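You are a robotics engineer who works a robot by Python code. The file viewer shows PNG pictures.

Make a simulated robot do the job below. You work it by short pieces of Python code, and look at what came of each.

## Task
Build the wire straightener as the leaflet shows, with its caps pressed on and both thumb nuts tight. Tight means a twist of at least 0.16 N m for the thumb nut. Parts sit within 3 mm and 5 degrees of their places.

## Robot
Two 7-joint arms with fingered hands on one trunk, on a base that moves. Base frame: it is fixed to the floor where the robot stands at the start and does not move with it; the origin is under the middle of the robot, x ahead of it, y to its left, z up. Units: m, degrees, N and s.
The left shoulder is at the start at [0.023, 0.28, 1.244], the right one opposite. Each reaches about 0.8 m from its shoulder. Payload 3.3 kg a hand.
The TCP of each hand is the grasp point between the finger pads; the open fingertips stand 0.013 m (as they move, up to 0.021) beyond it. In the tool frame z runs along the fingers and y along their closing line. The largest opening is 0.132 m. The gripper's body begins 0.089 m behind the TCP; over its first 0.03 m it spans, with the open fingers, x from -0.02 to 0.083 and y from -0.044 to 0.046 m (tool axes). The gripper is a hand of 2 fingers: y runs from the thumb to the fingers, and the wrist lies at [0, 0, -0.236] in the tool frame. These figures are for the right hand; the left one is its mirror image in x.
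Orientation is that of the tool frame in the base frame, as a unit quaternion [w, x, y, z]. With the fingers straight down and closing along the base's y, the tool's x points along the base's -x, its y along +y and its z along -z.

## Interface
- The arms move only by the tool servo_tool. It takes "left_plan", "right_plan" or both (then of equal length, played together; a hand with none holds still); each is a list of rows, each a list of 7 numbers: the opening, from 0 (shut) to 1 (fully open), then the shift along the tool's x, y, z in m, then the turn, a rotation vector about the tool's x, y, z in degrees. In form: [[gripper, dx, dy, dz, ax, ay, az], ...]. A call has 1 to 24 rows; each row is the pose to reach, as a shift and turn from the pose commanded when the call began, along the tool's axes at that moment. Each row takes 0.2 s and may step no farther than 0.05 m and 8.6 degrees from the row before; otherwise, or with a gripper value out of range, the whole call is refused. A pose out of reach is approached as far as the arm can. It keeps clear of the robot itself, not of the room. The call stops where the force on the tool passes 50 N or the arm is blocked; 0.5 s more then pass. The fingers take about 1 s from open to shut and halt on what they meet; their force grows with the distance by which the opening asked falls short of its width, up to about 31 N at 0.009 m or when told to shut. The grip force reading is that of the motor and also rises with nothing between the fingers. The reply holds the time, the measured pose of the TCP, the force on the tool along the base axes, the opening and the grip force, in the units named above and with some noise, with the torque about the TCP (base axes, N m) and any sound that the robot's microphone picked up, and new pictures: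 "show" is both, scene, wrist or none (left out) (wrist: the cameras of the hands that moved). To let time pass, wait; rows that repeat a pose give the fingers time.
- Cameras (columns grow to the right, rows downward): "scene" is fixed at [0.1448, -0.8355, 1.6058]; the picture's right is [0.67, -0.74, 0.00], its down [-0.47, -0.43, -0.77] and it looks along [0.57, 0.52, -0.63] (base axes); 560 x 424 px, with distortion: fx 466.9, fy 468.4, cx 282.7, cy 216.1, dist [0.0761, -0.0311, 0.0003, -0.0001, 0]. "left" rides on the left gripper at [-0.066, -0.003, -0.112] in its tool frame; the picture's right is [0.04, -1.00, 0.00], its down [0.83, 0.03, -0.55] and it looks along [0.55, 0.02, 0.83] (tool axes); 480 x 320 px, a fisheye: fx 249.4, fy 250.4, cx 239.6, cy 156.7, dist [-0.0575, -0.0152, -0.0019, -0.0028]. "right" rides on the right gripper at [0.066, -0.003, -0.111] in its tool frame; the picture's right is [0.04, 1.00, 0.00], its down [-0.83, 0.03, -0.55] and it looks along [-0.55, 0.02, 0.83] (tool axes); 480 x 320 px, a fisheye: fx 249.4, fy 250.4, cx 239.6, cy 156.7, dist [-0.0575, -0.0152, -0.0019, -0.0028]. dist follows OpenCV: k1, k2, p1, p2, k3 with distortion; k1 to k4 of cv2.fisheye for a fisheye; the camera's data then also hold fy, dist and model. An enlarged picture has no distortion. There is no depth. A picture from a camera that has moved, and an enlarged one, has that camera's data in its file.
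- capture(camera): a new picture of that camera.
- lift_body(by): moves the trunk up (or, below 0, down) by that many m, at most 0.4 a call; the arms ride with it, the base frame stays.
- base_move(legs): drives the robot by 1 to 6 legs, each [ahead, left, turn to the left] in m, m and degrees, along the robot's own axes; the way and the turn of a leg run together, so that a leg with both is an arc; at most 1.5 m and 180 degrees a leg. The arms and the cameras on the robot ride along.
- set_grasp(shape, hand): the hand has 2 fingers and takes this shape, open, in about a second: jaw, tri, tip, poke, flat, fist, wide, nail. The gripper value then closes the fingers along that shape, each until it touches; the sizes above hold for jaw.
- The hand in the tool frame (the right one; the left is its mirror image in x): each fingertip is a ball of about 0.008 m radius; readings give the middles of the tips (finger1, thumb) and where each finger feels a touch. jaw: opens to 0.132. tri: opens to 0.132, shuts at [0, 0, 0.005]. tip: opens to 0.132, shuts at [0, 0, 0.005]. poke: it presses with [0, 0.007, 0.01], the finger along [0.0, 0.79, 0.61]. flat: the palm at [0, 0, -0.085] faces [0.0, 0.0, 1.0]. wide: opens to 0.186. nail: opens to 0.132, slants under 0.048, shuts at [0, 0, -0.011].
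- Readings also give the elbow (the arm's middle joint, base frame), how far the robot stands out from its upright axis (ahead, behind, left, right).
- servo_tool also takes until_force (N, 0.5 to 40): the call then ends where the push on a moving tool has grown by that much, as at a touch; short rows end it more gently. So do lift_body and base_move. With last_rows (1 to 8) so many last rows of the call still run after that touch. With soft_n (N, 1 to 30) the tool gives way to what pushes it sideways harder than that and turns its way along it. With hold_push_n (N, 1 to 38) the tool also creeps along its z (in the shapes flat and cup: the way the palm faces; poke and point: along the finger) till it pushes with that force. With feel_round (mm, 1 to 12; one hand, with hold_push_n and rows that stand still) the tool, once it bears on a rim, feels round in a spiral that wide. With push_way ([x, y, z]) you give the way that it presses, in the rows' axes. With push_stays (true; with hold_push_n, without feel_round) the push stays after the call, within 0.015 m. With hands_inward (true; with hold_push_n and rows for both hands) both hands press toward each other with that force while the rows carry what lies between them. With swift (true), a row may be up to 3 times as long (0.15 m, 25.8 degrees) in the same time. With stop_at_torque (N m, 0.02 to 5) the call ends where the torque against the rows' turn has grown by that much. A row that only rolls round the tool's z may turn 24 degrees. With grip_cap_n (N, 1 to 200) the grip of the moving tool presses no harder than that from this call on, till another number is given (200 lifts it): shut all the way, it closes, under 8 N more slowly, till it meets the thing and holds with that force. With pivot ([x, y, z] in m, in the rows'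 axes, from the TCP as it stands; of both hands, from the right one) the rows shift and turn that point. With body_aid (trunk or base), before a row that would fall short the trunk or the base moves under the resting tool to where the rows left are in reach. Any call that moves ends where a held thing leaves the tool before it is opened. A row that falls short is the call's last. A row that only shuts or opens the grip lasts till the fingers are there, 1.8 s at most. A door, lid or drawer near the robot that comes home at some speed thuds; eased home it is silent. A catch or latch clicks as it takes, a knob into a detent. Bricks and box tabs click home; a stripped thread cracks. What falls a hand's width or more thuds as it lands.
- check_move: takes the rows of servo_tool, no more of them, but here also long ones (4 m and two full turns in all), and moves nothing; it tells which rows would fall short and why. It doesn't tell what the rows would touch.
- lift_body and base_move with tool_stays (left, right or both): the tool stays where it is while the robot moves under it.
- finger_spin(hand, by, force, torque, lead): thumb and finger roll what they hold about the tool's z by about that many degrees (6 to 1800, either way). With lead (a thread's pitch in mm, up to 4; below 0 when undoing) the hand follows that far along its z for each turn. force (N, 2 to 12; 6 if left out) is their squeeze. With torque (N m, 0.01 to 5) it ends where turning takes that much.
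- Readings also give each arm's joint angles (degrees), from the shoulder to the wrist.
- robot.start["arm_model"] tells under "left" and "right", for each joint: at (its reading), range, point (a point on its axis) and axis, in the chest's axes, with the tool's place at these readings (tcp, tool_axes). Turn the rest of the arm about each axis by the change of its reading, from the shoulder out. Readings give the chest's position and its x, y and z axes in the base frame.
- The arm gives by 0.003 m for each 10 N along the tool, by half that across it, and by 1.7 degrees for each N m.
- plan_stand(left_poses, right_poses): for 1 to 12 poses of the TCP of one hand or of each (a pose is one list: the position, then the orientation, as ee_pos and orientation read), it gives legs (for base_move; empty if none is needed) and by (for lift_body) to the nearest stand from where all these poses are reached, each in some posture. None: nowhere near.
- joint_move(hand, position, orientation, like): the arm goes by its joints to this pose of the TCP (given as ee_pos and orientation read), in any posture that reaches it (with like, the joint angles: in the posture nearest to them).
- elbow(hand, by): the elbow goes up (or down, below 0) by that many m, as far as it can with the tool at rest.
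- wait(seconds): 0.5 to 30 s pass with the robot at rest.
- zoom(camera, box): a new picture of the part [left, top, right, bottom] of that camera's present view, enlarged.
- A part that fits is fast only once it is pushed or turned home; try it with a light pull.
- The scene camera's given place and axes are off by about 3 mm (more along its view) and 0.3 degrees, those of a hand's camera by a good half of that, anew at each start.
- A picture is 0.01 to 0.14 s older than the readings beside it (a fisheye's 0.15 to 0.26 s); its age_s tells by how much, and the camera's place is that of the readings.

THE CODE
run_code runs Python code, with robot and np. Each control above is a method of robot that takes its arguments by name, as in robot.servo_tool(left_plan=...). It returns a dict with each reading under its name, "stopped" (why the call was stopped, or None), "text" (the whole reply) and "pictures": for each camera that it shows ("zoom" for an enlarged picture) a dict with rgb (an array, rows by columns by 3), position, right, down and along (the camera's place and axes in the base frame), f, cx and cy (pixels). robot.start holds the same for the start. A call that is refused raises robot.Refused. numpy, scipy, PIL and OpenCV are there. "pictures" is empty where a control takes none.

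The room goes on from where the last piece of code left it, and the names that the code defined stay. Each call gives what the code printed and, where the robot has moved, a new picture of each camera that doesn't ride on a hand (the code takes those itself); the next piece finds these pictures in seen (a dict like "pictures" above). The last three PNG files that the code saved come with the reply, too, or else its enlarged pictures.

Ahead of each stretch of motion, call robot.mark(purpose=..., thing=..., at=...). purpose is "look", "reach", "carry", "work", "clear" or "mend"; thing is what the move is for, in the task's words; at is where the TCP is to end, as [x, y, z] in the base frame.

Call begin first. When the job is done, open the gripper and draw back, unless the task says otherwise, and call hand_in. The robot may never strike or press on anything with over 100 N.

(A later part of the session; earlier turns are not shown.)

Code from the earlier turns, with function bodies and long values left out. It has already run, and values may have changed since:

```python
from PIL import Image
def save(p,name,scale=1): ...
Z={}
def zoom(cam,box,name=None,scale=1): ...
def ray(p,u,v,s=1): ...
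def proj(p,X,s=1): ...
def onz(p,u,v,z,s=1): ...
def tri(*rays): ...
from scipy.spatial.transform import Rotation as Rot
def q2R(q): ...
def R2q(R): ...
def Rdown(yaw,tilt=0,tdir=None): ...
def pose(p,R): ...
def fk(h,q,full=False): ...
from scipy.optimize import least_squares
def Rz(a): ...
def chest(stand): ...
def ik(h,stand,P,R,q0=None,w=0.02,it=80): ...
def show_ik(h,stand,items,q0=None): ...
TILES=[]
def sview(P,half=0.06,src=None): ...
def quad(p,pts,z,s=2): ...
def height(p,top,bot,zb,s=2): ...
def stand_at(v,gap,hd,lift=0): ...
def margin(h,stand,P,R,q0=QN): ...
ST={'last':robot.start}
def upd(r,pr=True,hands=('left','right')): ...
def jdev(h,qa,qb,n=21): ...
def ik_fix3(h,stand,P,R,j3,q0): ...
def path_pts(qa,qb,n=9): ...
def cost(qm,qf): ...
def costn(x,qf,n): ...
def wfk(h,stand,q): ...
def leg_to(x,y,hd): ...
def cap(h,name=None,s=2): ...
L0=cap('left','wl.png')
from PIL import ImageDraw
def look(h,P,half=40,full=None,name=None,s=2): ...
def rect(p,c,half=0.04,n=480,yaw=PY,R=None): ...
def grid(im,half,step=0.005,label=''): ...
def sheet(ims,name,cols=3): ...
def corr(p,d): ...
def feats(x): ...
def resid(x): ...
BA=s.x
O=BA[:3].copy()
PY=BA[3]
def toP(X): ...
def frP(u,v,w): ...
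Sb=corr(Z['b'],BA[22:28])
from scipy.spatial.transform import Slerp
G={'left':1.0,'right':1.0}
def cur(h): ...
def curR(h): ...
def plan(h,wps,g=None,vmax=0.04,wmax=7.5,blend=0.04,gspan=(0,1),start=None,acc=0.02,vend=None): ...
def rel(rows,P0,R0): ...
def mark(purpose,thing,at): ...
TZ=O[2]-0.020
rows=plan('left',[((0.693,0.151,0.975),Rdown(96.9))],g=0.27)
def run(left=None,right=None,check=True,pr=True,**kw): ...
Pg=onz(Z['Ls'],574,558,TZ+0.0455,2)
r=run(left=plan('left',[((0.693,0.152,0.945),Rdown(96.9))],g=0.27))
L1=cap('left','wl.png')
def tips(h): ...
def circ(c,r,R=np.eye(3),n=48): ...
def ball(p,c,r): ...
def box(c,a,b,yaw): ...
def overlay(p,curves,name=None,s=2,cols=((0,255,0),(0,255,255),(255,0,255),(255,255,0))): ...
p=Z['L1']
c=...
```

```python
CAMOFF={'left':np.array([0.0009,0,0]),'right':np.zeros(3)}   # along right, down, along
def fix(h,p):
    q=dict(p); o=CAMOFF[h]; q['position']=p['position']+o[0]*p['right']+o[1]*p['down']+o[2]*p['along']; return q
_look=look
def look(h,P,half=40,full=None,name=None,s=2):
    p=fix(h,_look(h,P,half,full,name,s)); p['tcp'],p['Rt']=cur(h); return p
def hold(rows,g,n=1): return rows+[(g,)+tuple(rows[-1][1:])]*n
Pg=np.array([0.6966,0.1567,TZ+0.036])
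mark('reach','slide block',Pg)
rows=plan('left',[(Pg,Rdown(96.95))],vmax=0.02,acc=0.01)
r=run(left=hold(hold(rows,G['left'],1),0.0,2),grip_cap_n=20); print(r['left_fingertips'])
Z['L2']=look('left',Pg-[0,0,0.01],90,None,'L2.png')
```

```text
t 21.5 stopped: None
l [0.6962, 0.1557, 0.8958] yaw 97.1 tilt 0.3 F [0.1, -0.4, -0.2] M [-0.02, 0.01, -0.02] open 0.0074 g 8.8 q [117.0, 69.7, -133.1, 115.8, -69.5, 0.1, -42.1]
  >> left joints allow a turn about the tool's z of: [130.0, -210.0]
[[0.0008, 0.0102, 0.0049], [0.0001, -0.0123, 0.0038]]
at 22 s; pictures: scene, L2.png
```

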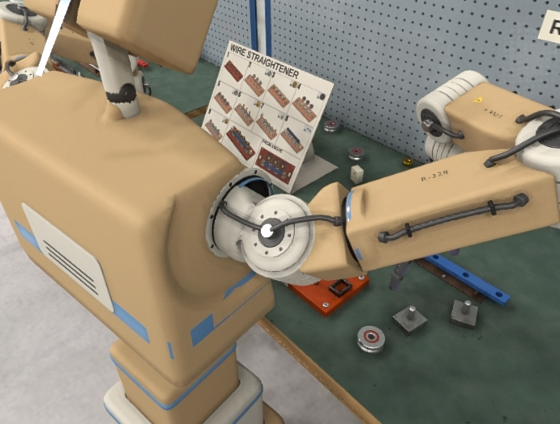

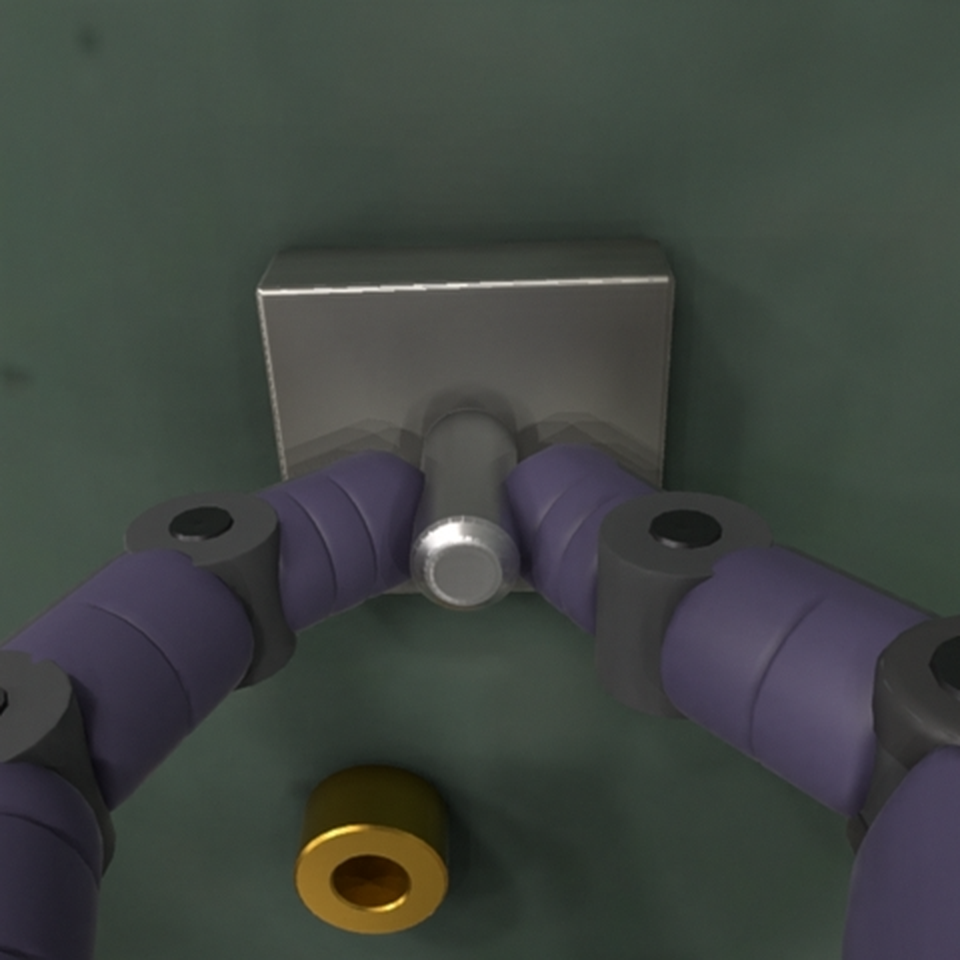

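```python
PK=[np.array([0.0234,v,-0.003]) for v in (0.0718,0,-0.0718)]
OFF={'left':np.array([0.002,0.0005,-0.0015]),'right':np.array([-0.0015,-0.0015,0.0015])}
P0,_=cur('left'); Pt=frP(*PK[0])+OFF['left']
mark('carry','slide block',Pt+[0,0,0.035])
r=run(left=plan('left',[(P0+[0,0,0.085],None),(np.r_[Pt[:2],0.985],Rdown(90+PY)),(np.r_[Pt[:2],0.937],None)],vmax=0.035,blend=0.05))
L3=cap('left','wl.png'); Z['L3']=look('left',cur('left')[0]+[0,-0.005,-0.03],115,L3,'L3.png')
```

```text
t 25.9 stopped: None
l [0.7499, -0.2622, 0.9372] yaw 84.4 tilt 0.4 F [0.6, 0.9, -1.1] M [0.01, -0.04, -0.05] open 0.0067 g 20.0 q [108.3, -8.4, -111.5, 92.2, -65.3, 15.8, 3.5]
  >> left joints allow a turn about the tool's z of: [110.0, -170.0]
at 26 s; pictures: scene, wl.png, L3.png
```

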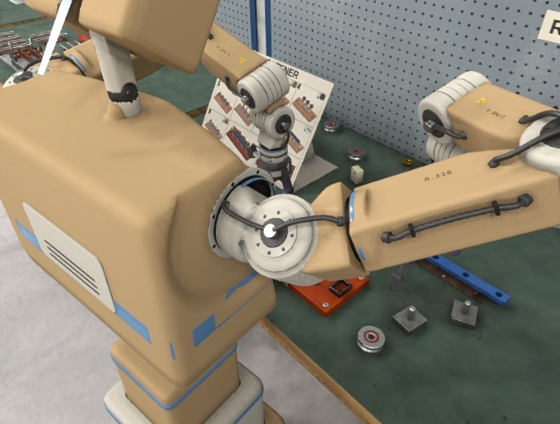

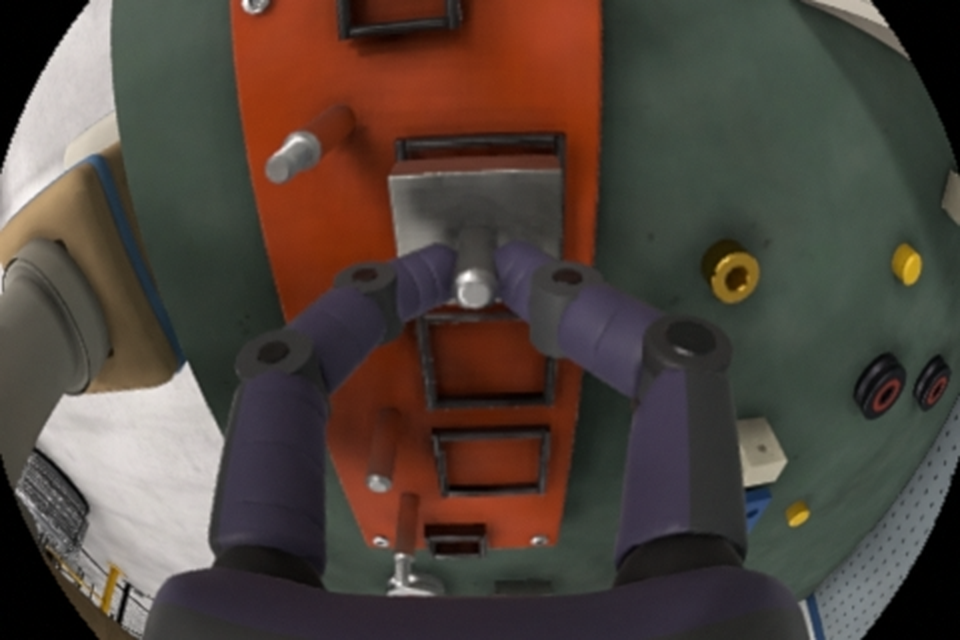

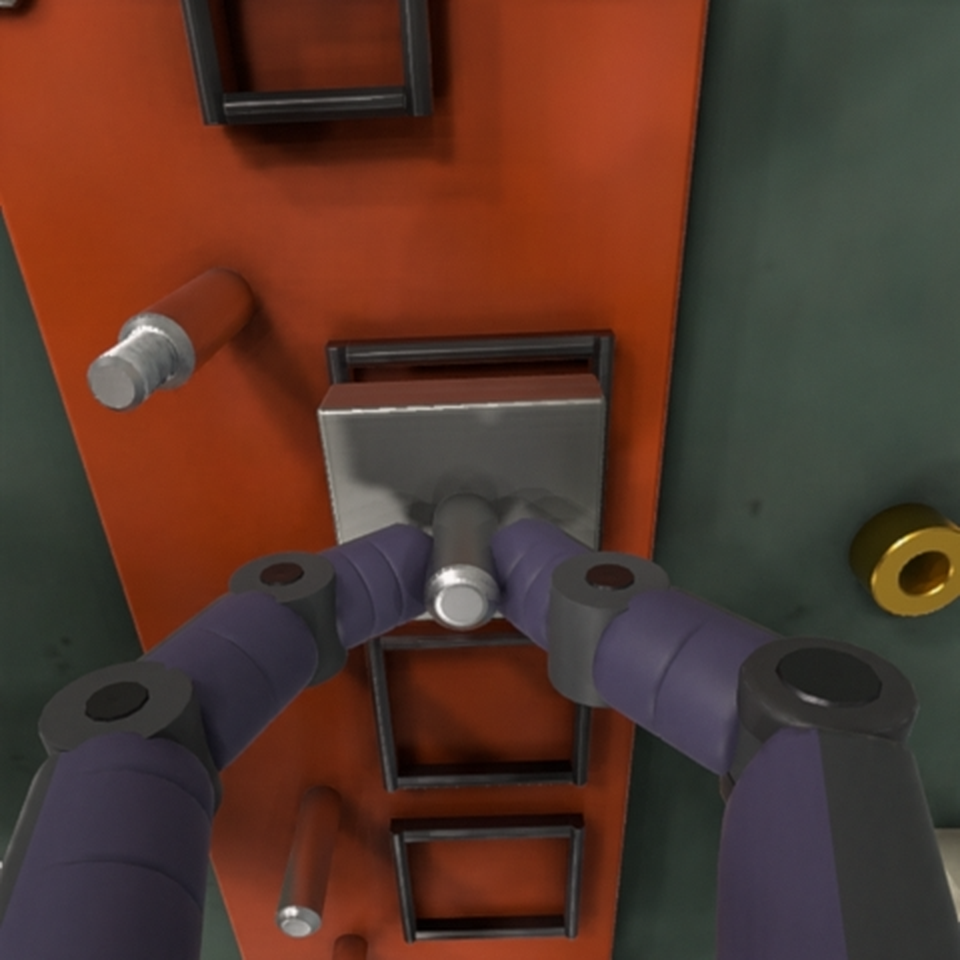

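```python
PF={k:toP(v) for k,v in feats(BA).items() if k[0] in 'sp' and k[:2] not in('sp','st')}
def fit_plate(obs_,off0=np.zeros(3),sig=(0.004,0.004,0.002,0.5),pr=True):
    # obs_: list of (pic, plate point, u, v, scale); returns a function plate -> this arm's frame
    def W(x,F): return O+x[:3]+Rz(PY+x[3])@np.array(F)
    def f(x):
        e=list((x-np.r_[off0,0])/np.array(sig))
        for p,F,u,v,s in obs_:
            F=PF[F] if isinstance(F,str) else F
            e+=list((proj(p,W(x,F),s)[0]-[u,v])/1.5)
        return e
    s=least_squares(f,np.r_[off0,0],x_scale=[.001,.001,.001,.1])
    if pr: print('plate off mm',s.x[:3]*1000,'dyaw %.2f'%s.x[3],'res px',np.round(s.fun[4:]*1.5,1))
    return s.x
def PW(x,F): return O+x[:3]+Rz(PY+x[3])@np.array(PF[F] if isinstance(F,str) else F)
def plate_curves(x):
    c=[]
    for k in PK: c+=[box(PW(x,k+[0,0,0.0055]),0.0555,0.050,PY+x[3])]
    for v in (.1523,-.1523): c+=[box(PW(x,[-0.0013,v,0.007]),0.0355,0.0255,PY+x[3])]
    for k in ('p1','p2','p3','p4'): c+=[circ(PW(x,k),0.0033)]
    return c
def fit_slide(p,pts,pin,c0,yaw0,s=2,zsig=0.001):
    # pts: {(i,j):(u,v)} top corners in the slide's axes (long, short)
    def f(x):
        R=Rz(x[3])@Rot.from_rotvec([x[4],x[5],0],degrees=True).as_matrix()
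        e=[(x[2]-c0[2])/zsig,x[4]/3,x[5]/3]
        for (i,j),uv in pts.items(): e+=list((proj(p,x[:3]+R@np.array([i*.0246,j*.0215,.0145]),s)[0]-uv)/1.5)
        e+=list((proj(p,x[:3]+R@np.array([0,0,.045]),s)[0]-pin)/1.5)
        return e
    r=least_squares(f,np.r_[c0,yaw0,0,0],x_scale=[.001]*3+[.2]*3); print('slide bottom',r.x[:3],'yaw %.2f tilt %.2f %.2f'%tuple(r.x[3:]),'res',np.round(r.fun[3:]*1.5,1)); return r.x
p=Z['L3']
xl=fit_plate([(p,'p1',114,383,2),(p,'p3',298,925,2),(p,PK[0]+[-.030,.0273,.0045],327,344,2),(p,PK[0]+[.030,.0273,.0045],614,332,2),(p,PK[2]+[-.030,-.0273,.0055],403,942,2),(p,PK[2]+[.030,-.0273,.0055],578,938,2)],OFF['left'])
sx=fit_slide(p,{(-1,1):(319,409),(1,1):(606,398)},(461,604),cur('left')[0]-[0,0,0.0355],PY)
print('target',PW(xl,PK[0]),'delta mm',(PW(xl,PK[0])-sx[:3])*1000,'dyaw',PY+xl[3]-sx[3])
overlay(p,plate_curves(xl),'o.png');
```

```text
plate off mm [ 1.9247  0.8222 -2.9637] dyaw -0.33 res px [ 0.7  2.6 -1.3  2.1 -1.6 -1.8  2.  -1.3  0.  -1.5 -0.5 -2.3]
slide bottom [ 0.7507 -0.2601  0.9011] yaw -5.10 tilt -0.61 -2.00 res [-0.8  0.2  0.7  0.2  0.1 -0.2]
target [ 0.7517 -0.2631  0.8749] delta mm [  0.9571  -2.9709 -26.2477] dyaw -0.604025556300595
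at 26 s; pictures: o.png
```

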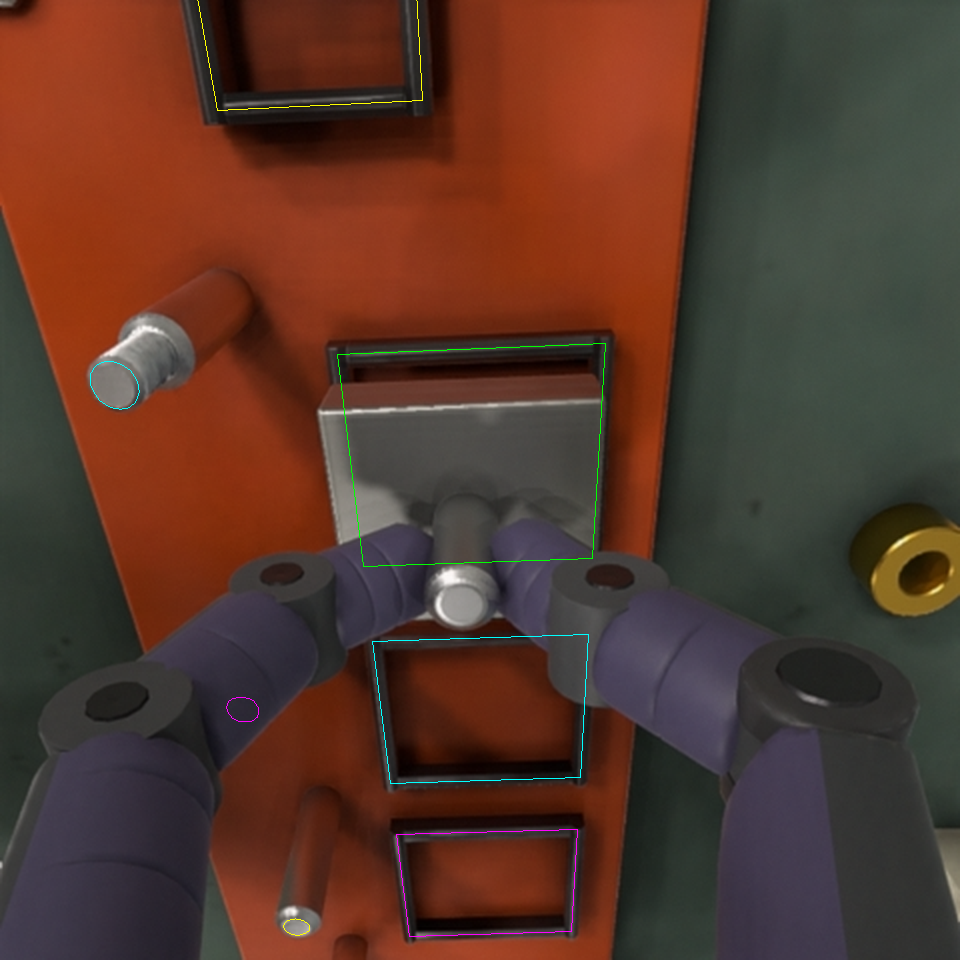

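```python
def rigid(h,c_from,c_to,dR=np.eye(3)):
    P,R=cur(h); return np.array(c_to)+dR@(P-c_from),dR@R
dR=Rz(PY+xl[3])@Rot.from_rotvec([-sx[4]*0.7,-sx[5]*0.7,0],degrees=True).as_matrix()@Rz(-sx[3])
Pe,Re=rigid('left',sx[:3],PW(xl,PK[0]),dR); print(Pe)
mark('carry','slide block',Pe)
r=run(left=plan('left',[(Pe+[0,0,0.013],Re),(Pe-[0,0,0.003],Re)],vmax=0.005,acc=0.005,blend=0.003),until_force=4)
print('above target mm',(cur('left')[0]-Pe)*1000)
Z['L4']=look('left',cur('left')[0]+[0,0,-0.02],90,None,'L4.png')
```

```text
[ 0.7517 -0.2655  0.9109]
t 27.8 stopped: stopped in row 7 (left hand): the force on the tool changed by as much as was asked; the commanded pose now lies on the row's line, as far along as the tool got
l [0.7522, -0.2675, 0.9178] yaw 84.0 tilt 1.3 F [-1.6, -0.6, 0.7] M [0.02, 0.02, -0.03] open 0.0075 g 20.1 q [105.5, -10.7, -113.9, 87.4, -64.5, 16.4, 0.6]
  >> left joints allow a turn about the tool's z of: [90.0, -180.0] | stopped in row 7 (left hand): the force on the tool changed by as much as was asked; the commanded pose now lies on the row's line, as far along as the tool got
above target mm [ 0.5145 -1.9842  6.8599]
at 28 s; pictures: scene, L4.png
```

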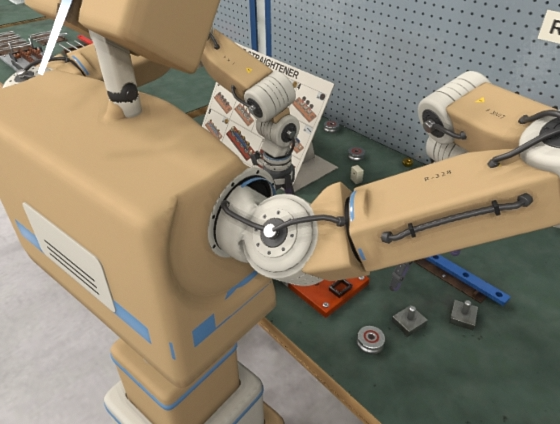

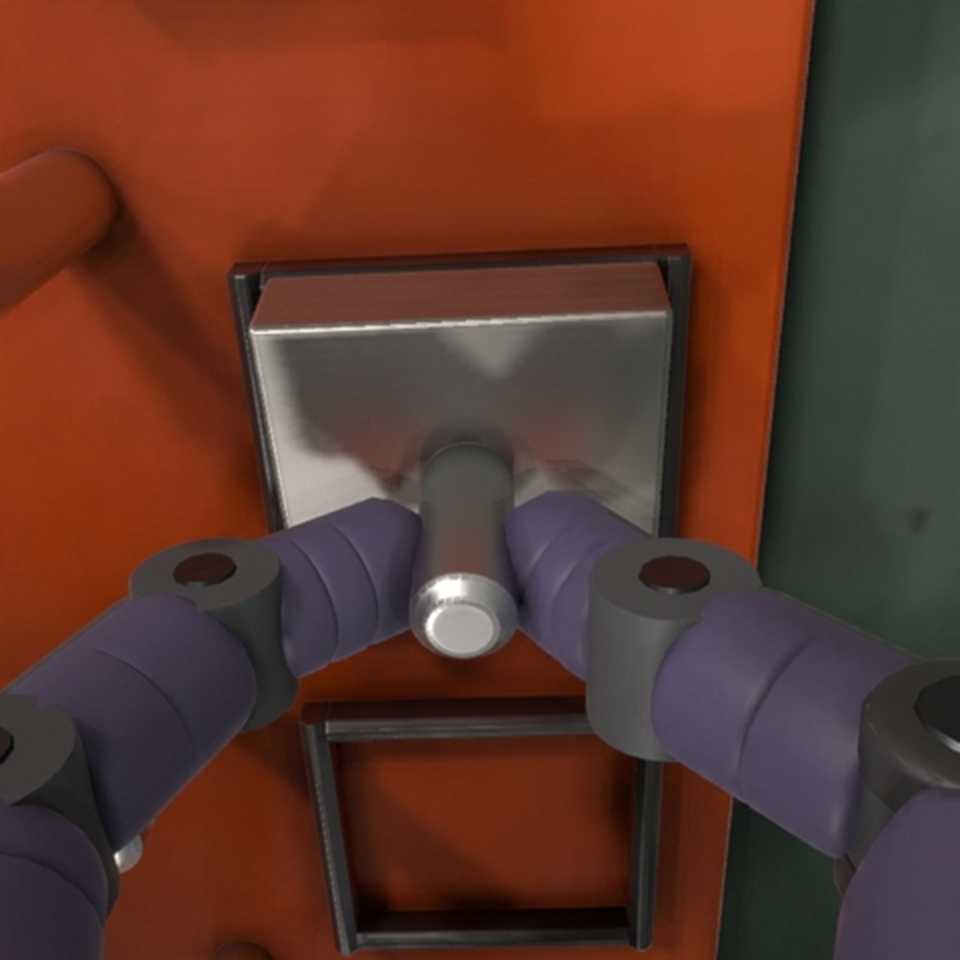

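```python
p=Z['L4']
xl2=fit_plate([(p,PK[0]+[-.030,.0273,.0045],229,272,2),(p,PK[0]+[.030,.0273,.0045],692,253,2),(p,PK[1]+[-.030,-.0273,.0055],339,955,2),(p,PK[1]+[.030,-.0273,.0055],654,948,2),(p,PK[1]+[-.030,.0273,.0055],301,722,2)],xl[:3])
sx=fit_slide(p,{(-1,1):(249,331),(1,1):(672,312)},(463,629),cur('left')[0]-[0,0,0.0355],PY)
print('target',PW(xl2,PK[0]),'delta mm',(PW(xl2,PK[0])-sx[:3])*1000,'dyaw',PY+xl2[3]-sx[3])
for i in range(4):
    c=robot.capture(camera='left'); print(c.get('left_ee_pos'),c.get('left_wrist_force'),c['pictures']['left']['position'],c['pictures']['left']['along'])
```

```text
plate off mm [ 2.2875 -3.0622 -1.3604] dyaw -0.04 res px [-0.3  1.5  1.1 -0.6 -1.1 -1.4  0.8 -0.7 -0.8  0.6]
slide bottom [ 0.7527 -0.2616  0.883 ] yaw -5.22 tilt 5.78 -0.32 res [ 0.1  0.2 -0.1  0.2  0.  -0.5]
target [ 0.7517 -0.2668  0.8765] delta mm [-1.0218 -5.2416 -6.5147] dyaw -0.19429428583816488
None None [ 0.763  -0.2035  1.0306] [-0.0932 -0.5385 -0.8375]
None None [ 0.763  -0.2035  1.0306] [-0.0932 -0.5385 -0.8375]
None None [ 0.763  -0.2035  1.0306] [-0.0932 -0.5385 -0.8375]
None None [ 0.763  -0.2035  1.0306] [-0.0932 -0.5385 -0.8375]
at 28 s; pictures: none, as the robot has not moved
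```

```python
L4=cap('left'); Z['L4w']=look('left',cur('left')[0]+[0,-0.012,-0.03],150,L4,'L4w.png')
overlay(Z['L4w'],plate_curves(xl),'o.png');
print(ST['last']['text'])
```

```text
clock: 27.8
left_ee_pos: [0.7522, -0.2675, 0.9178]
left_orientation: [-0.002, -0.669, 0.743, 0.011]
left_wrist_force: [-1.6, -0.6, 0.7]
left_ft_torque: [0.02, 0.02, -0.03]
left_opening: 0.0075
left_grasp_force: 20.1
left_shape: jaw
left_fingertips: [[0.0008, 0.0096, 0.0051], [-0.0003, -0.0112, 0.0045]]
left_touch: [[-0.0004, 0.0054, 0.004], [-0.0008, -0.006, 0.0043]]
left_joint angles: [105.5, -10.7, -113.9, 87.4, -64.5, 16.4, 0.6]
left_elbow: [0.7044, -0.0824, 1.2977]
right_ee_pos: [0.7375, -0.6345, 1.0192]
right_orientation: [0.0, -0.614, 0.789, 0.001]
right_wrist_force: [-0.3, -0.9, 0.4]
right_ft_torque: [-0.01, 0.0, -0.01]
right_opening: 0.1319
right_grasp_force: 0.0
right_shape: jaw
right_fingertips: [[-0.0003, 0.0739, 0.005], [-0.0005, -0.074, 0.0049]]
right_joint angles: [133.8, 53.7, -124.9, 126.2, -76.9, 19.9, -6.7]
right_elbow: [0.6038, -0.7868, 1.3614]
left joints allow a turn about the tool's z of: [90.0, -180.0]
trunk travel left (down, up): [-0.522, 0.239]
robot x, y, heading: [0.4137, -0.2947, 2.0]
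stands out: [0.399, 0.299, 0.339, 0.574]
chest position: [0.4189, -0.297, 1.2392]
chest axes: [[0.9993, 0.0335, -0.0186], [-0.0335, 0.9994, 0.0019], [0.0186, -0.0013, 0.9998]]
stopped in row 7 (left hand): the force on the tool changed by as much as was asked; the commanded pose now lies on the row's line, as far along as the tool got
at 28 s; pictures: L4w.png, o.png
```

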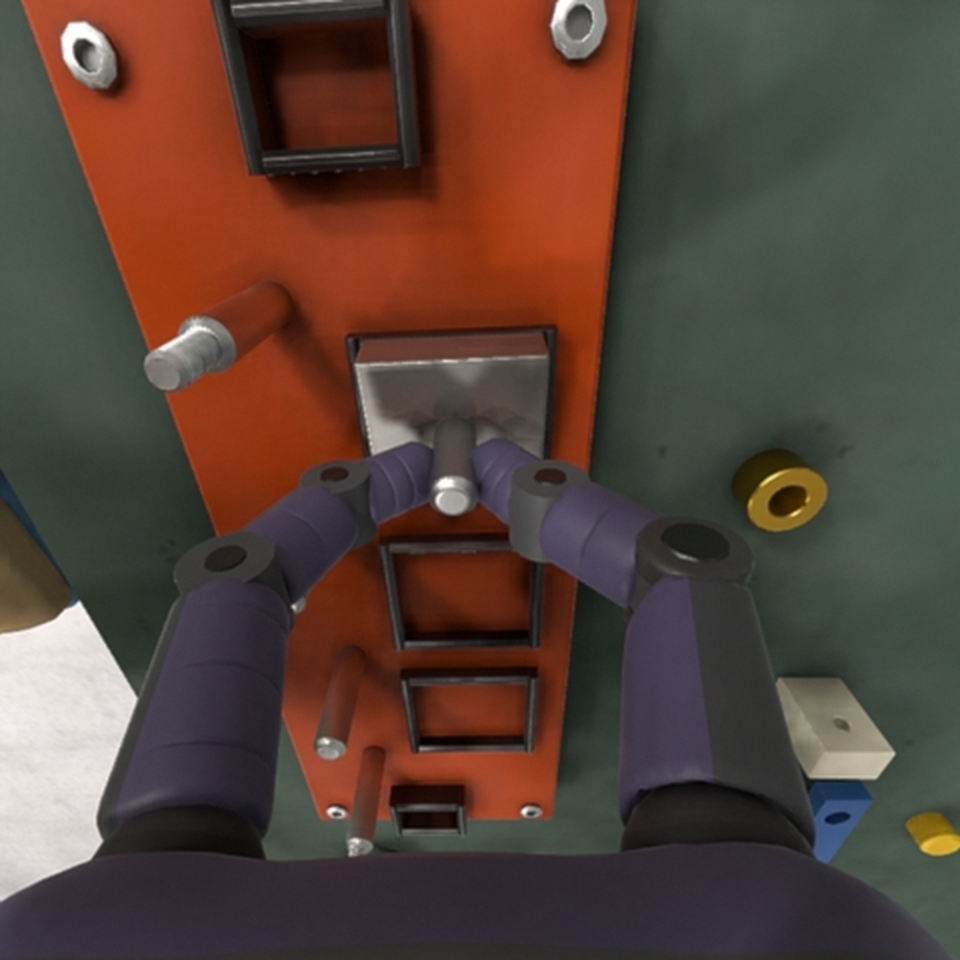

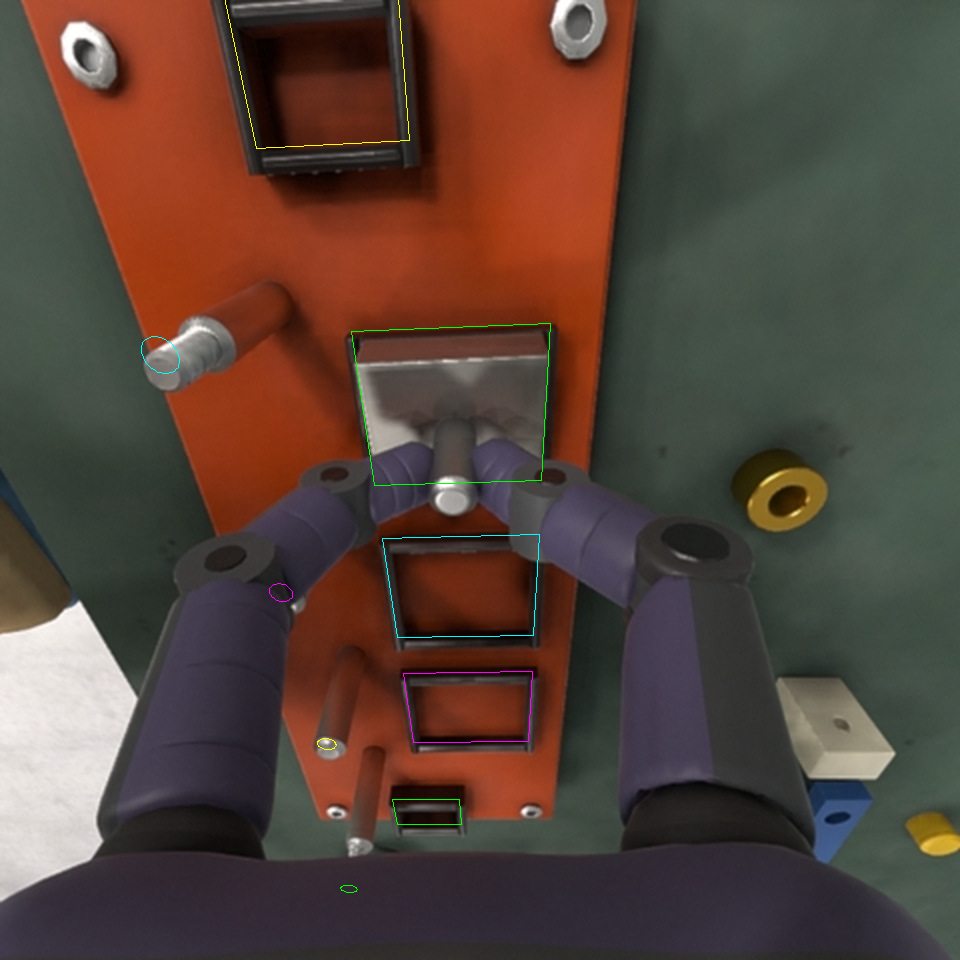

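```python
def pnp(obs_,pr=True,sp=0.01,sr=0.02):
    def f(d):
        e=list(d[:3]/sp)+list(d[3:]/sr)
        for p,F,u,v,s in obs_:
            F=PF[F] if isinstance(F,str) else F
            e+=list((proj(corr(p,d),frP(*F),s)[0]-[u,v])/1.5)
        return e
    s=least_squares(f,np.zeros(6),x_scale=0.001)
    cov=np.linalg.inv(s.jac.T@s.jac)
    if pr: print('cam corr mm',s.x[:3]*1000,'deg',np.degrees(s.x[3:]),'sd',np.sqrt(np.diag(cov))*[1000,1000,1000,57,57,57],'res',np.round(s.fun[6:]*1.5,1))
    return s.x
p=Z['L4w']; p4=Z['L4']
o4=[(p,'sFL',89,56,2),(p,'sBL',579,24,2),(p,'sFR',336,813,2),(p,'sBR',532,812,2),(p,'p1',164,372,2),(p,'p3',329,749,2),(p4,PK[0]+[-.030,.0273,.0045],229,272,2),(p4,PK[0]+[.030,.0273,.0045],692,253,2),(p4,PK[1]+[-.030,-.0273,.0055],339,955,2),(p4,PK[1]+[.030,-.0273,.0055],654,948,2)]
d4=pnp(o4); x4=fit_plate(o4)
p=Z['L3']; pf=fix('left',L3)
o3=[(p,'p1',114,383,2),(p,'p3',298,925,2),(p,PK[0]+[-.030,.0273,.0045],327,344,2),(p,PK[0]+[.030,.0273,.0045],614,332,2),(p,PK[2]+[-.030,-.0273,.0055],403,942,2),(p,PK[2]+[.030,-.0273,.0055],578,938,2),(pf,'sFR',381,542,2),(pf,'sBR',540,541,2),(p,np.array([-.0013-.02,.1523-.015,.007]),204,124,2),(p,np.array([-.0013+.02,.1523-.015,.007]),431,115,2)]
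d3=pnp(o3)
for nm,pp,d in (('L3',Z['L3'],d3),('L4',Z['L4'],d4)):
    tc=pp['position']+d[:3]+Rot.from_rotvec(d[3:]).apply(pp['tcp']-pp['position']); print(nm,'tcp read',pp['tcp'],'tcp vs plate model',tc,(tc-pp['tcp'])*1000)
```

```text
cam corr mm [-1.6529  2.4697  1.5361] deg [0.1253 0.3245 0.1801] sd [0.5803 0.2755 0.2741 0.095  0.2084 0.0657] res [ 1.1  2.5  1.8  1.2  1.4  1.2  0.2  2.3 -0.8  4.3 -0.3  4.4 -0.3 -2.2  1.3 -2.6 -2.9 -3.3 -0.6 -0.7]
plate off mm [ 2.0767 -2.6516 -1.4257] dyaw -0.21 res px [-0.5  1.7  2.1  1.2  1.2  1.4 -0.   1.4  0.4  5.3  0.2  4.8 -0.4 -1.8  1.5 -2.7 -3.  -3.1 -0.9 -1.8]
cam corr mm [-2.1407 -1.2415  3.5318] deg [0.1793 0.0496 0.2086] sd [0.6976 0.3337 0.4287 0.1196 0.2386 0.0759] res [-1.2  0.7 -1.7  1.6 -2.9 -2.3  0.  -2.3  0.2 -1.2 -0.2 -2.1  0.7  1.9  0.9  1.5  1.9  2.2  2.6  0.7]
L3 tcp read [ 0.7499 -0.2622  0.9372] tcp vs plate model [ 0.7479 -0.2631  0.9405] [-2.0038 -0.9201  3.3378]
L4 tcp read [ 0.7522 -0.2675  0.9178] tcp vs plate model [ 0.7501 -0.2648  0.9193] [-2.0915  2.679   1.4641]
at 28 s; pictures: none, as the robot has not moved
```

```python
print(onz(corr(Z['L3'],d3),925,573,0.877,2),onz(corr(Z['L4w'],d4),787,502,0.877,2))
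a=zoom('scene',[290,260,370,320]); 
t=[t for t in TILES]
ims=[grid(rect(corr(a,BA[22:28]),frP(-0.0545,-0.1615,0),0.02,400,PY),0.02,label='now'),grid(rect(Sb,frP(-0.0545,-0.1615,0),0.02,400,PY),0.02,label='start')]
R1=cap('right'); Z['Rb']=look('right',(0.72,-0.42,0.89),75,R1,'Rb.png')
sheet(ims,'m.png')
```

```text
[ 0.8592 -0.3104  0.877 ] [ 0.858  -0.3096  0.877 ]
at 28 s; pictures: Rb.png, m.png
```

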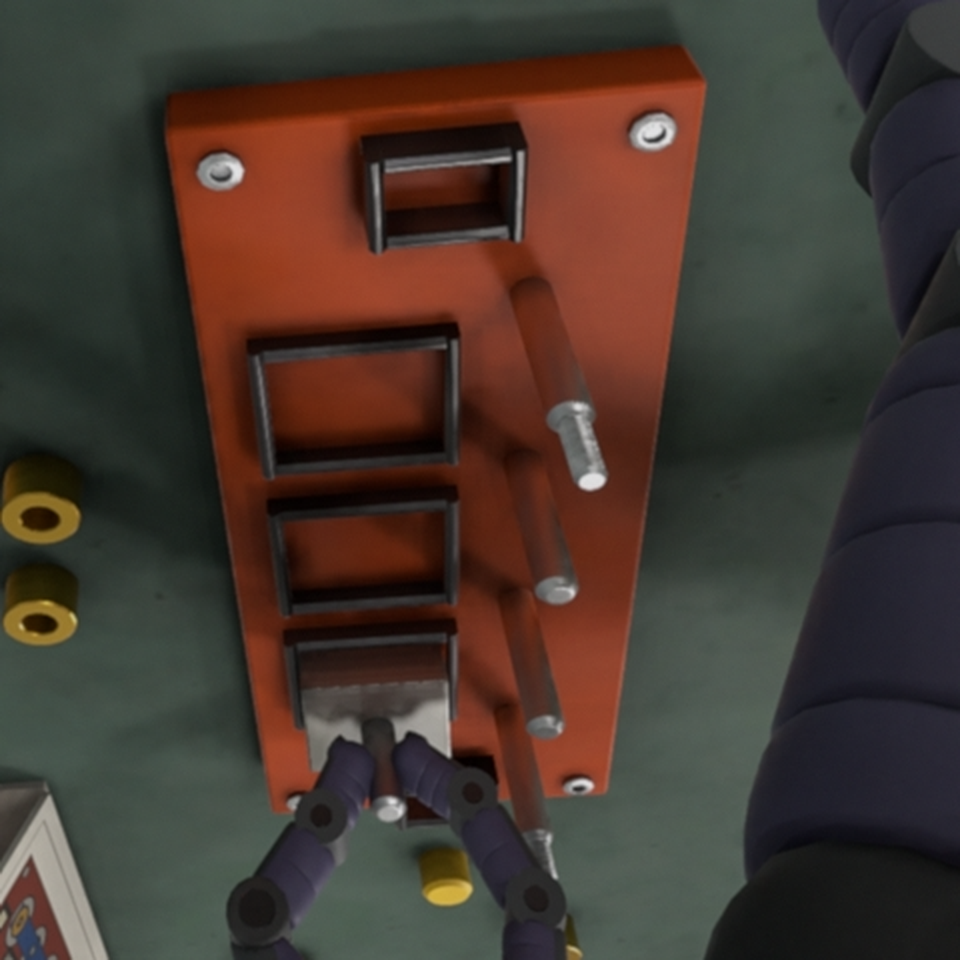

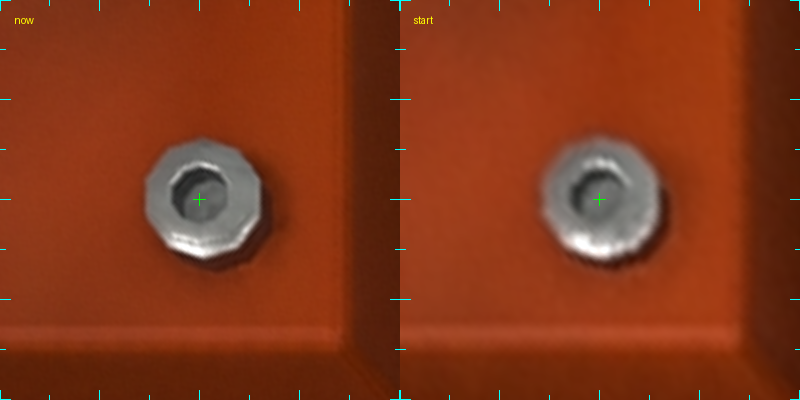

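```python
P,R=cur('left')
mark('mend','slide block',P+[-0.001,-0.003,-0.007])
r=run(left=plan('left',[(P+[-0.001,-0.004,0.0005],R)],vmax=0.003,acc=0.003))
Z['L5']=look('left',cur('left')[0]+[0,0,-0.02],90,None,'L5.png')
```

```text
t 28.9 stopped: None
l [0.7505, -0.2703, 0.9181] yaw 84.2 tilt 1.3 F [0.1, 1.5, -0.8] M [0.0, 0.03, 0.02] open 0.0074 g 20.3 q [105.5, -11.3, -113.7, 86.8, -64.6, 16.6, 0.8]
  >> left joints allow a turn about the tool's z of: [80.0, -180.0]
at 29 s; pictures: scene, L5.png
```

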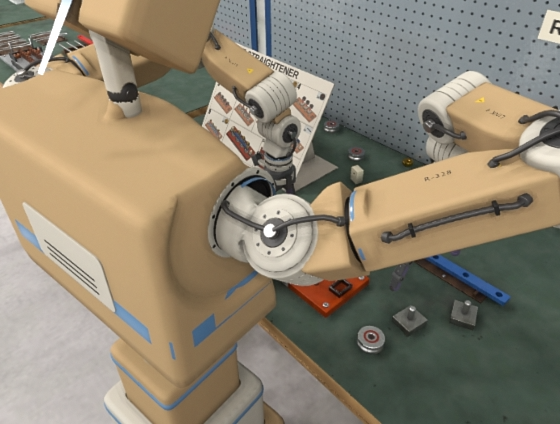

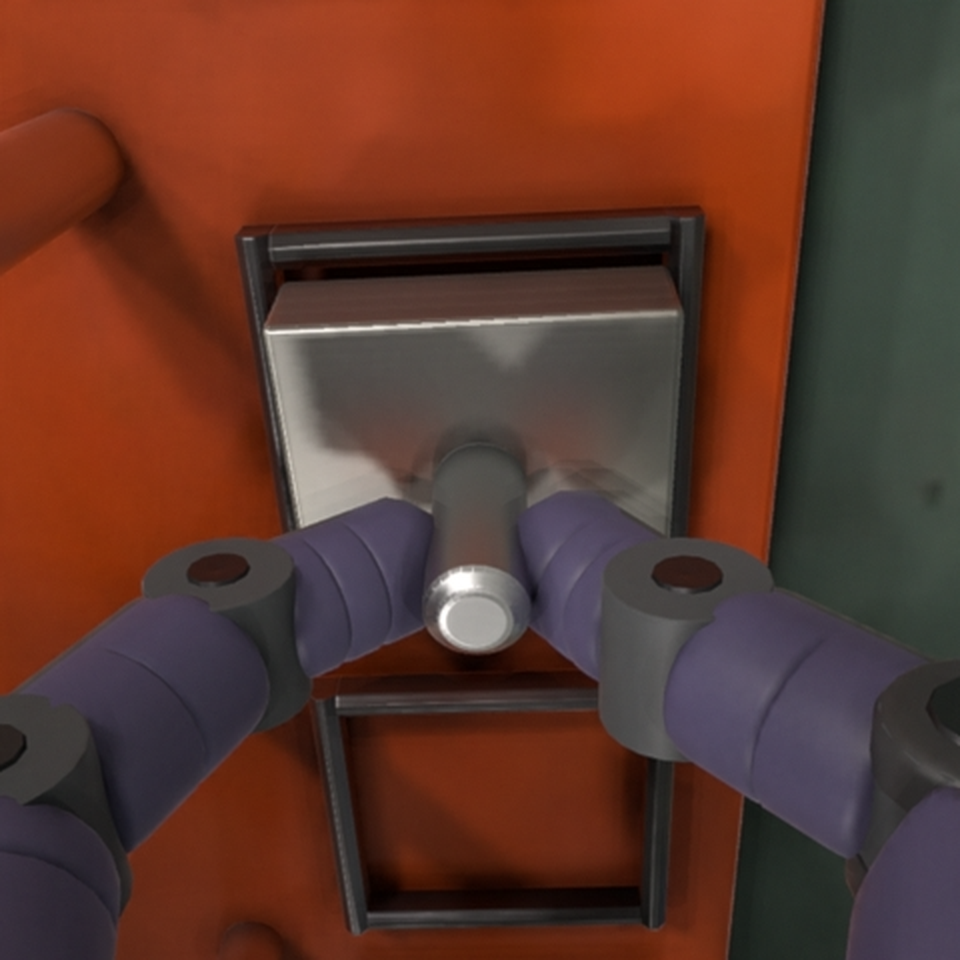

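```python
p=Z['L5']
xl2=fit_plate([(p,PK[0]+[-.030,.0273,.0045],236,236,2),(p,PK[0]+[.030,.0273,.0045],706,215,2),(p,PK[1]+[-.030,-.0273,.0055],349,935,2),(p,PK[1]+[.030,-.0273,.0055],665,928,2),(p,PK[1]+[-.030,.0273,.0055],312,698,2)],xl2[:3])
sx=fit_slide(p,{(-1,1):(264,332),(1,1):(683,312)},(476,623),cur('left')[0]-[0,0,0.0355],PY)
d=PW(xl2,PK[0])-sx[:3]; print('delta mm',d*1000)
P,R=cur('left')
if np.linalg.norm(d[:2])<0.0016:
    mark('carry','slide block',P+[0,0,d[2]])
    r=run(left=plan('left',[(P+[0,0,d[2]-0.003],R)],vmax=0.003,acc=0.003),until_force=4)
    print((cur('left')[0]-P)*1000)
    Z['L6']=look('left',cur('left')[0]+[0,0,-0.02],90,None,'L6.png')
```

```text
plate off mm [ 2.1622 -1.9886 -3.6227] dyaw -0.22 res px [ 0.7  1.   0.4 -0.2 -1.1 -0.4  2.4 -0.6 -2.5  0.1]
slide bottom [ 0.7524 -0.266   0.882 ] yaw -5.22 tilt 3.19 -0.44 res [-0.9  0.5  0.9  0.3 -0.1 -0.6]
delta mm [-0.5991  0.1169 -7.7611]
t 30.2 stopped: stopped in row 4 (left hand): the force on the tool changed by as much as was asked; the commanded pose now lies on the row's line, as far along as the tool got
l [0.7515, -0.2699, 0.9156] yaw 84.2 tilt 1.3 F [-0.4, 1.1, 1.1] M [0.03, 0.01, 0.0] open 0.0066 g 20.0 q [105.1, -11.5, -113.9, 86.6, -64.5, 16.3, 0.7]
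  >> left joints allow a turn about the tool's z of: [80.0, -180.0] | stopped in row 4 (left hand): the force on the tool changed by as much as was asked; the commanded pose now lies on the row's line, as far along as the tool got
[ 1.   0.4 -2.5]
at 30 s; pictures: scene, L6.png
```

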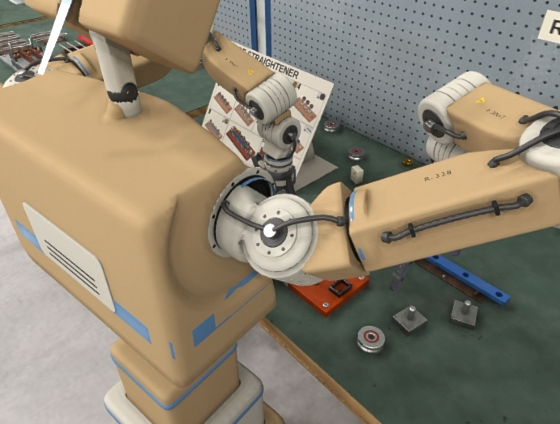

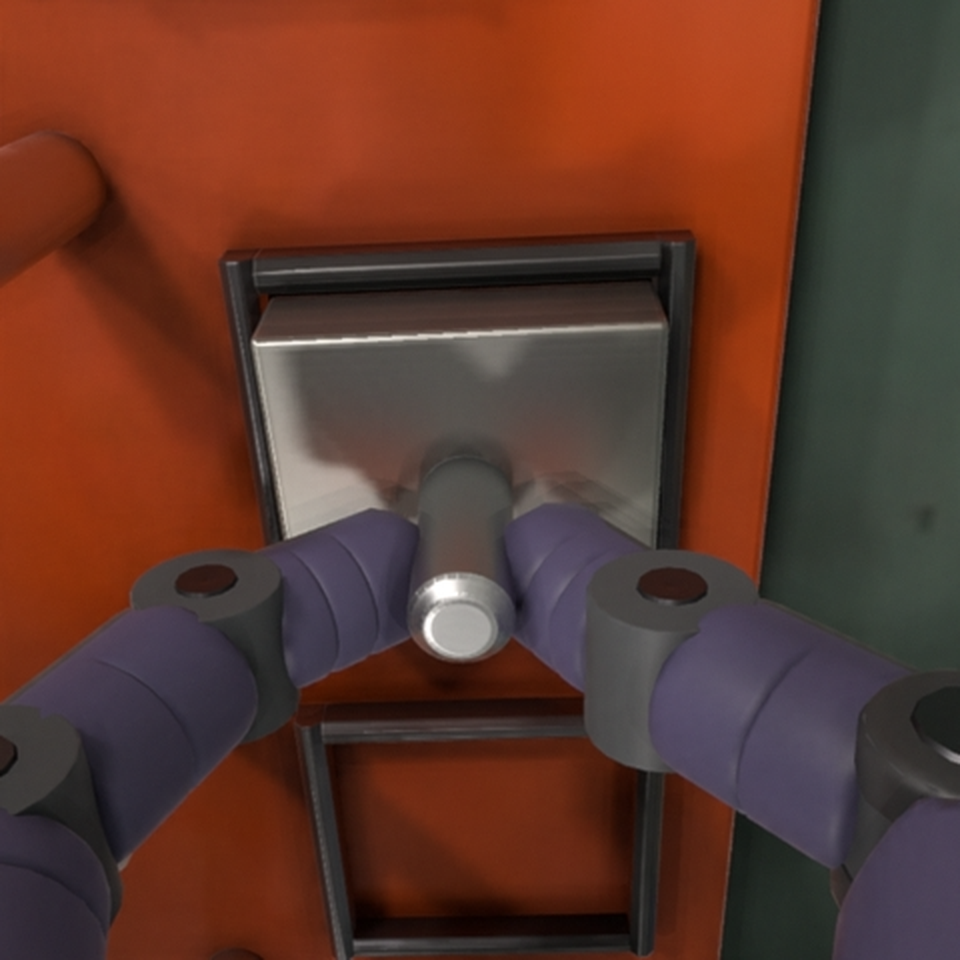

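```python
p=Z['L6']
xl2=fit_plate([(p,PK[0]+[-.030,.0273,.0045],219,261,2),(p,PK[0]+[.030,.0273,.0045],696,239,2),(p,PK[1]+[-.030,-.0273,.0055],336,962,2),(p,PK[1]+[.030,-.0273,.0055],654,955,2),(p,PK[1]+[-.030,.0273,.0055],298,724,2)],xl2[:3])
sx=fit_slide(p,{(-1,1):(251,344),(1,1):(669,323)},(460,629),cur('left')[0]-[0,0,0.0355],PY,zsig=0.003)
d=PW(xl2,PK[0])-sx[:3]; print('delta mm',d*1000)
Z['Rc']=look('right',frP(*PK[0])+[0,0,0.01],30,None,'Rc.png')
```

```text
plate off mm [ 1.9473 -3.0004 -0.9583] dyaw -0.02 res px [ 0.8  0.8  0.4  0.2 -1.3 -1.6  2.8 -0.9 -2.8  0.6]
slide bottom [ 0.7521 -0.2665  0.8813] yaw -4.84 tilt 1.77 -0.66 res [-0.   0.1  0.   0.1  0.  -0.2]
delta mm [-0.7399 -0.2104 -4.3619]
at 30 s; pictures: Rc.png
```

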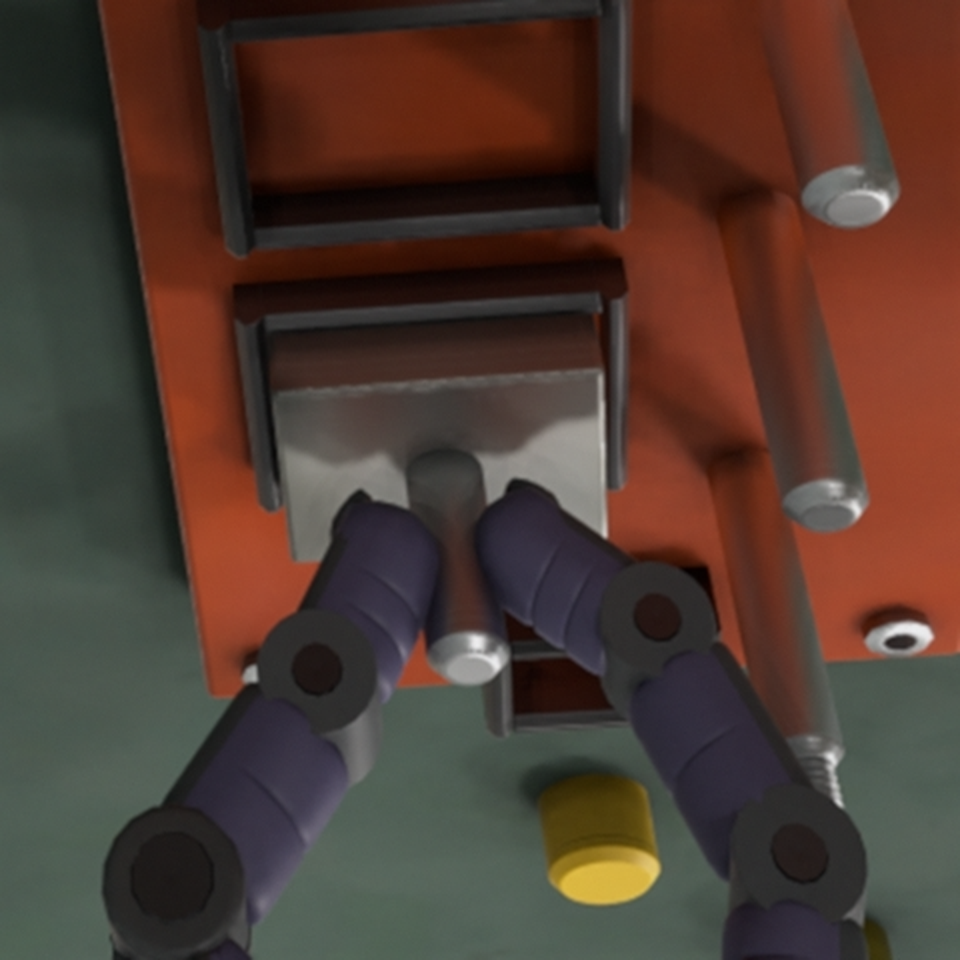

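```python
P,R=cur('left')
mark('carry','slide block',P+[-0.001,0,-0.0045])
r=run(left=plan('left',[(P+[-0.0012,0.0003,-0.001],R),(P+[-0.0012,0.0003,-0.008],R)],vmax=0.003,acc=0.003,blend=0.001),until_force=8)
print((cur('left')[0]-P)*1000)
Z['Rc']=look('right',frP(*PK[0])+[0,0,0.01],30,None,'Rc.png')
Z['L6']=look('left',cur('left')[0]+[0,0,-0.02],90,None,'L6.png')
```

```text
t 31.5 stopped: stopped in row 4 (left hand): the force on the tool changed by as much as was asked; the commanded pose now lies on the row's line, as far along as the tool got
l [0.7515, -0.2708, 0.914] yaw 84.3 tilt 1.3 F [1.1, 0.5, -0.8] M [0.0, -0.03, 0.0] open 0.0066 g 20.1 q [104.8, -11.3, -114.0, 86.7, -64.5, 16.0, 0.6]
  >> left joints allow a turn about the tool's z of: [80.0, -180.0] | stopped in row 4 (left hand): the force on the tool changed by as much as was asked; the commanded pose now lies on the row's line, as far along as the tool got
[ 0.  -0.9 -1.6]
at 32 s; pictures: scene, Rc.png, L6.png
```

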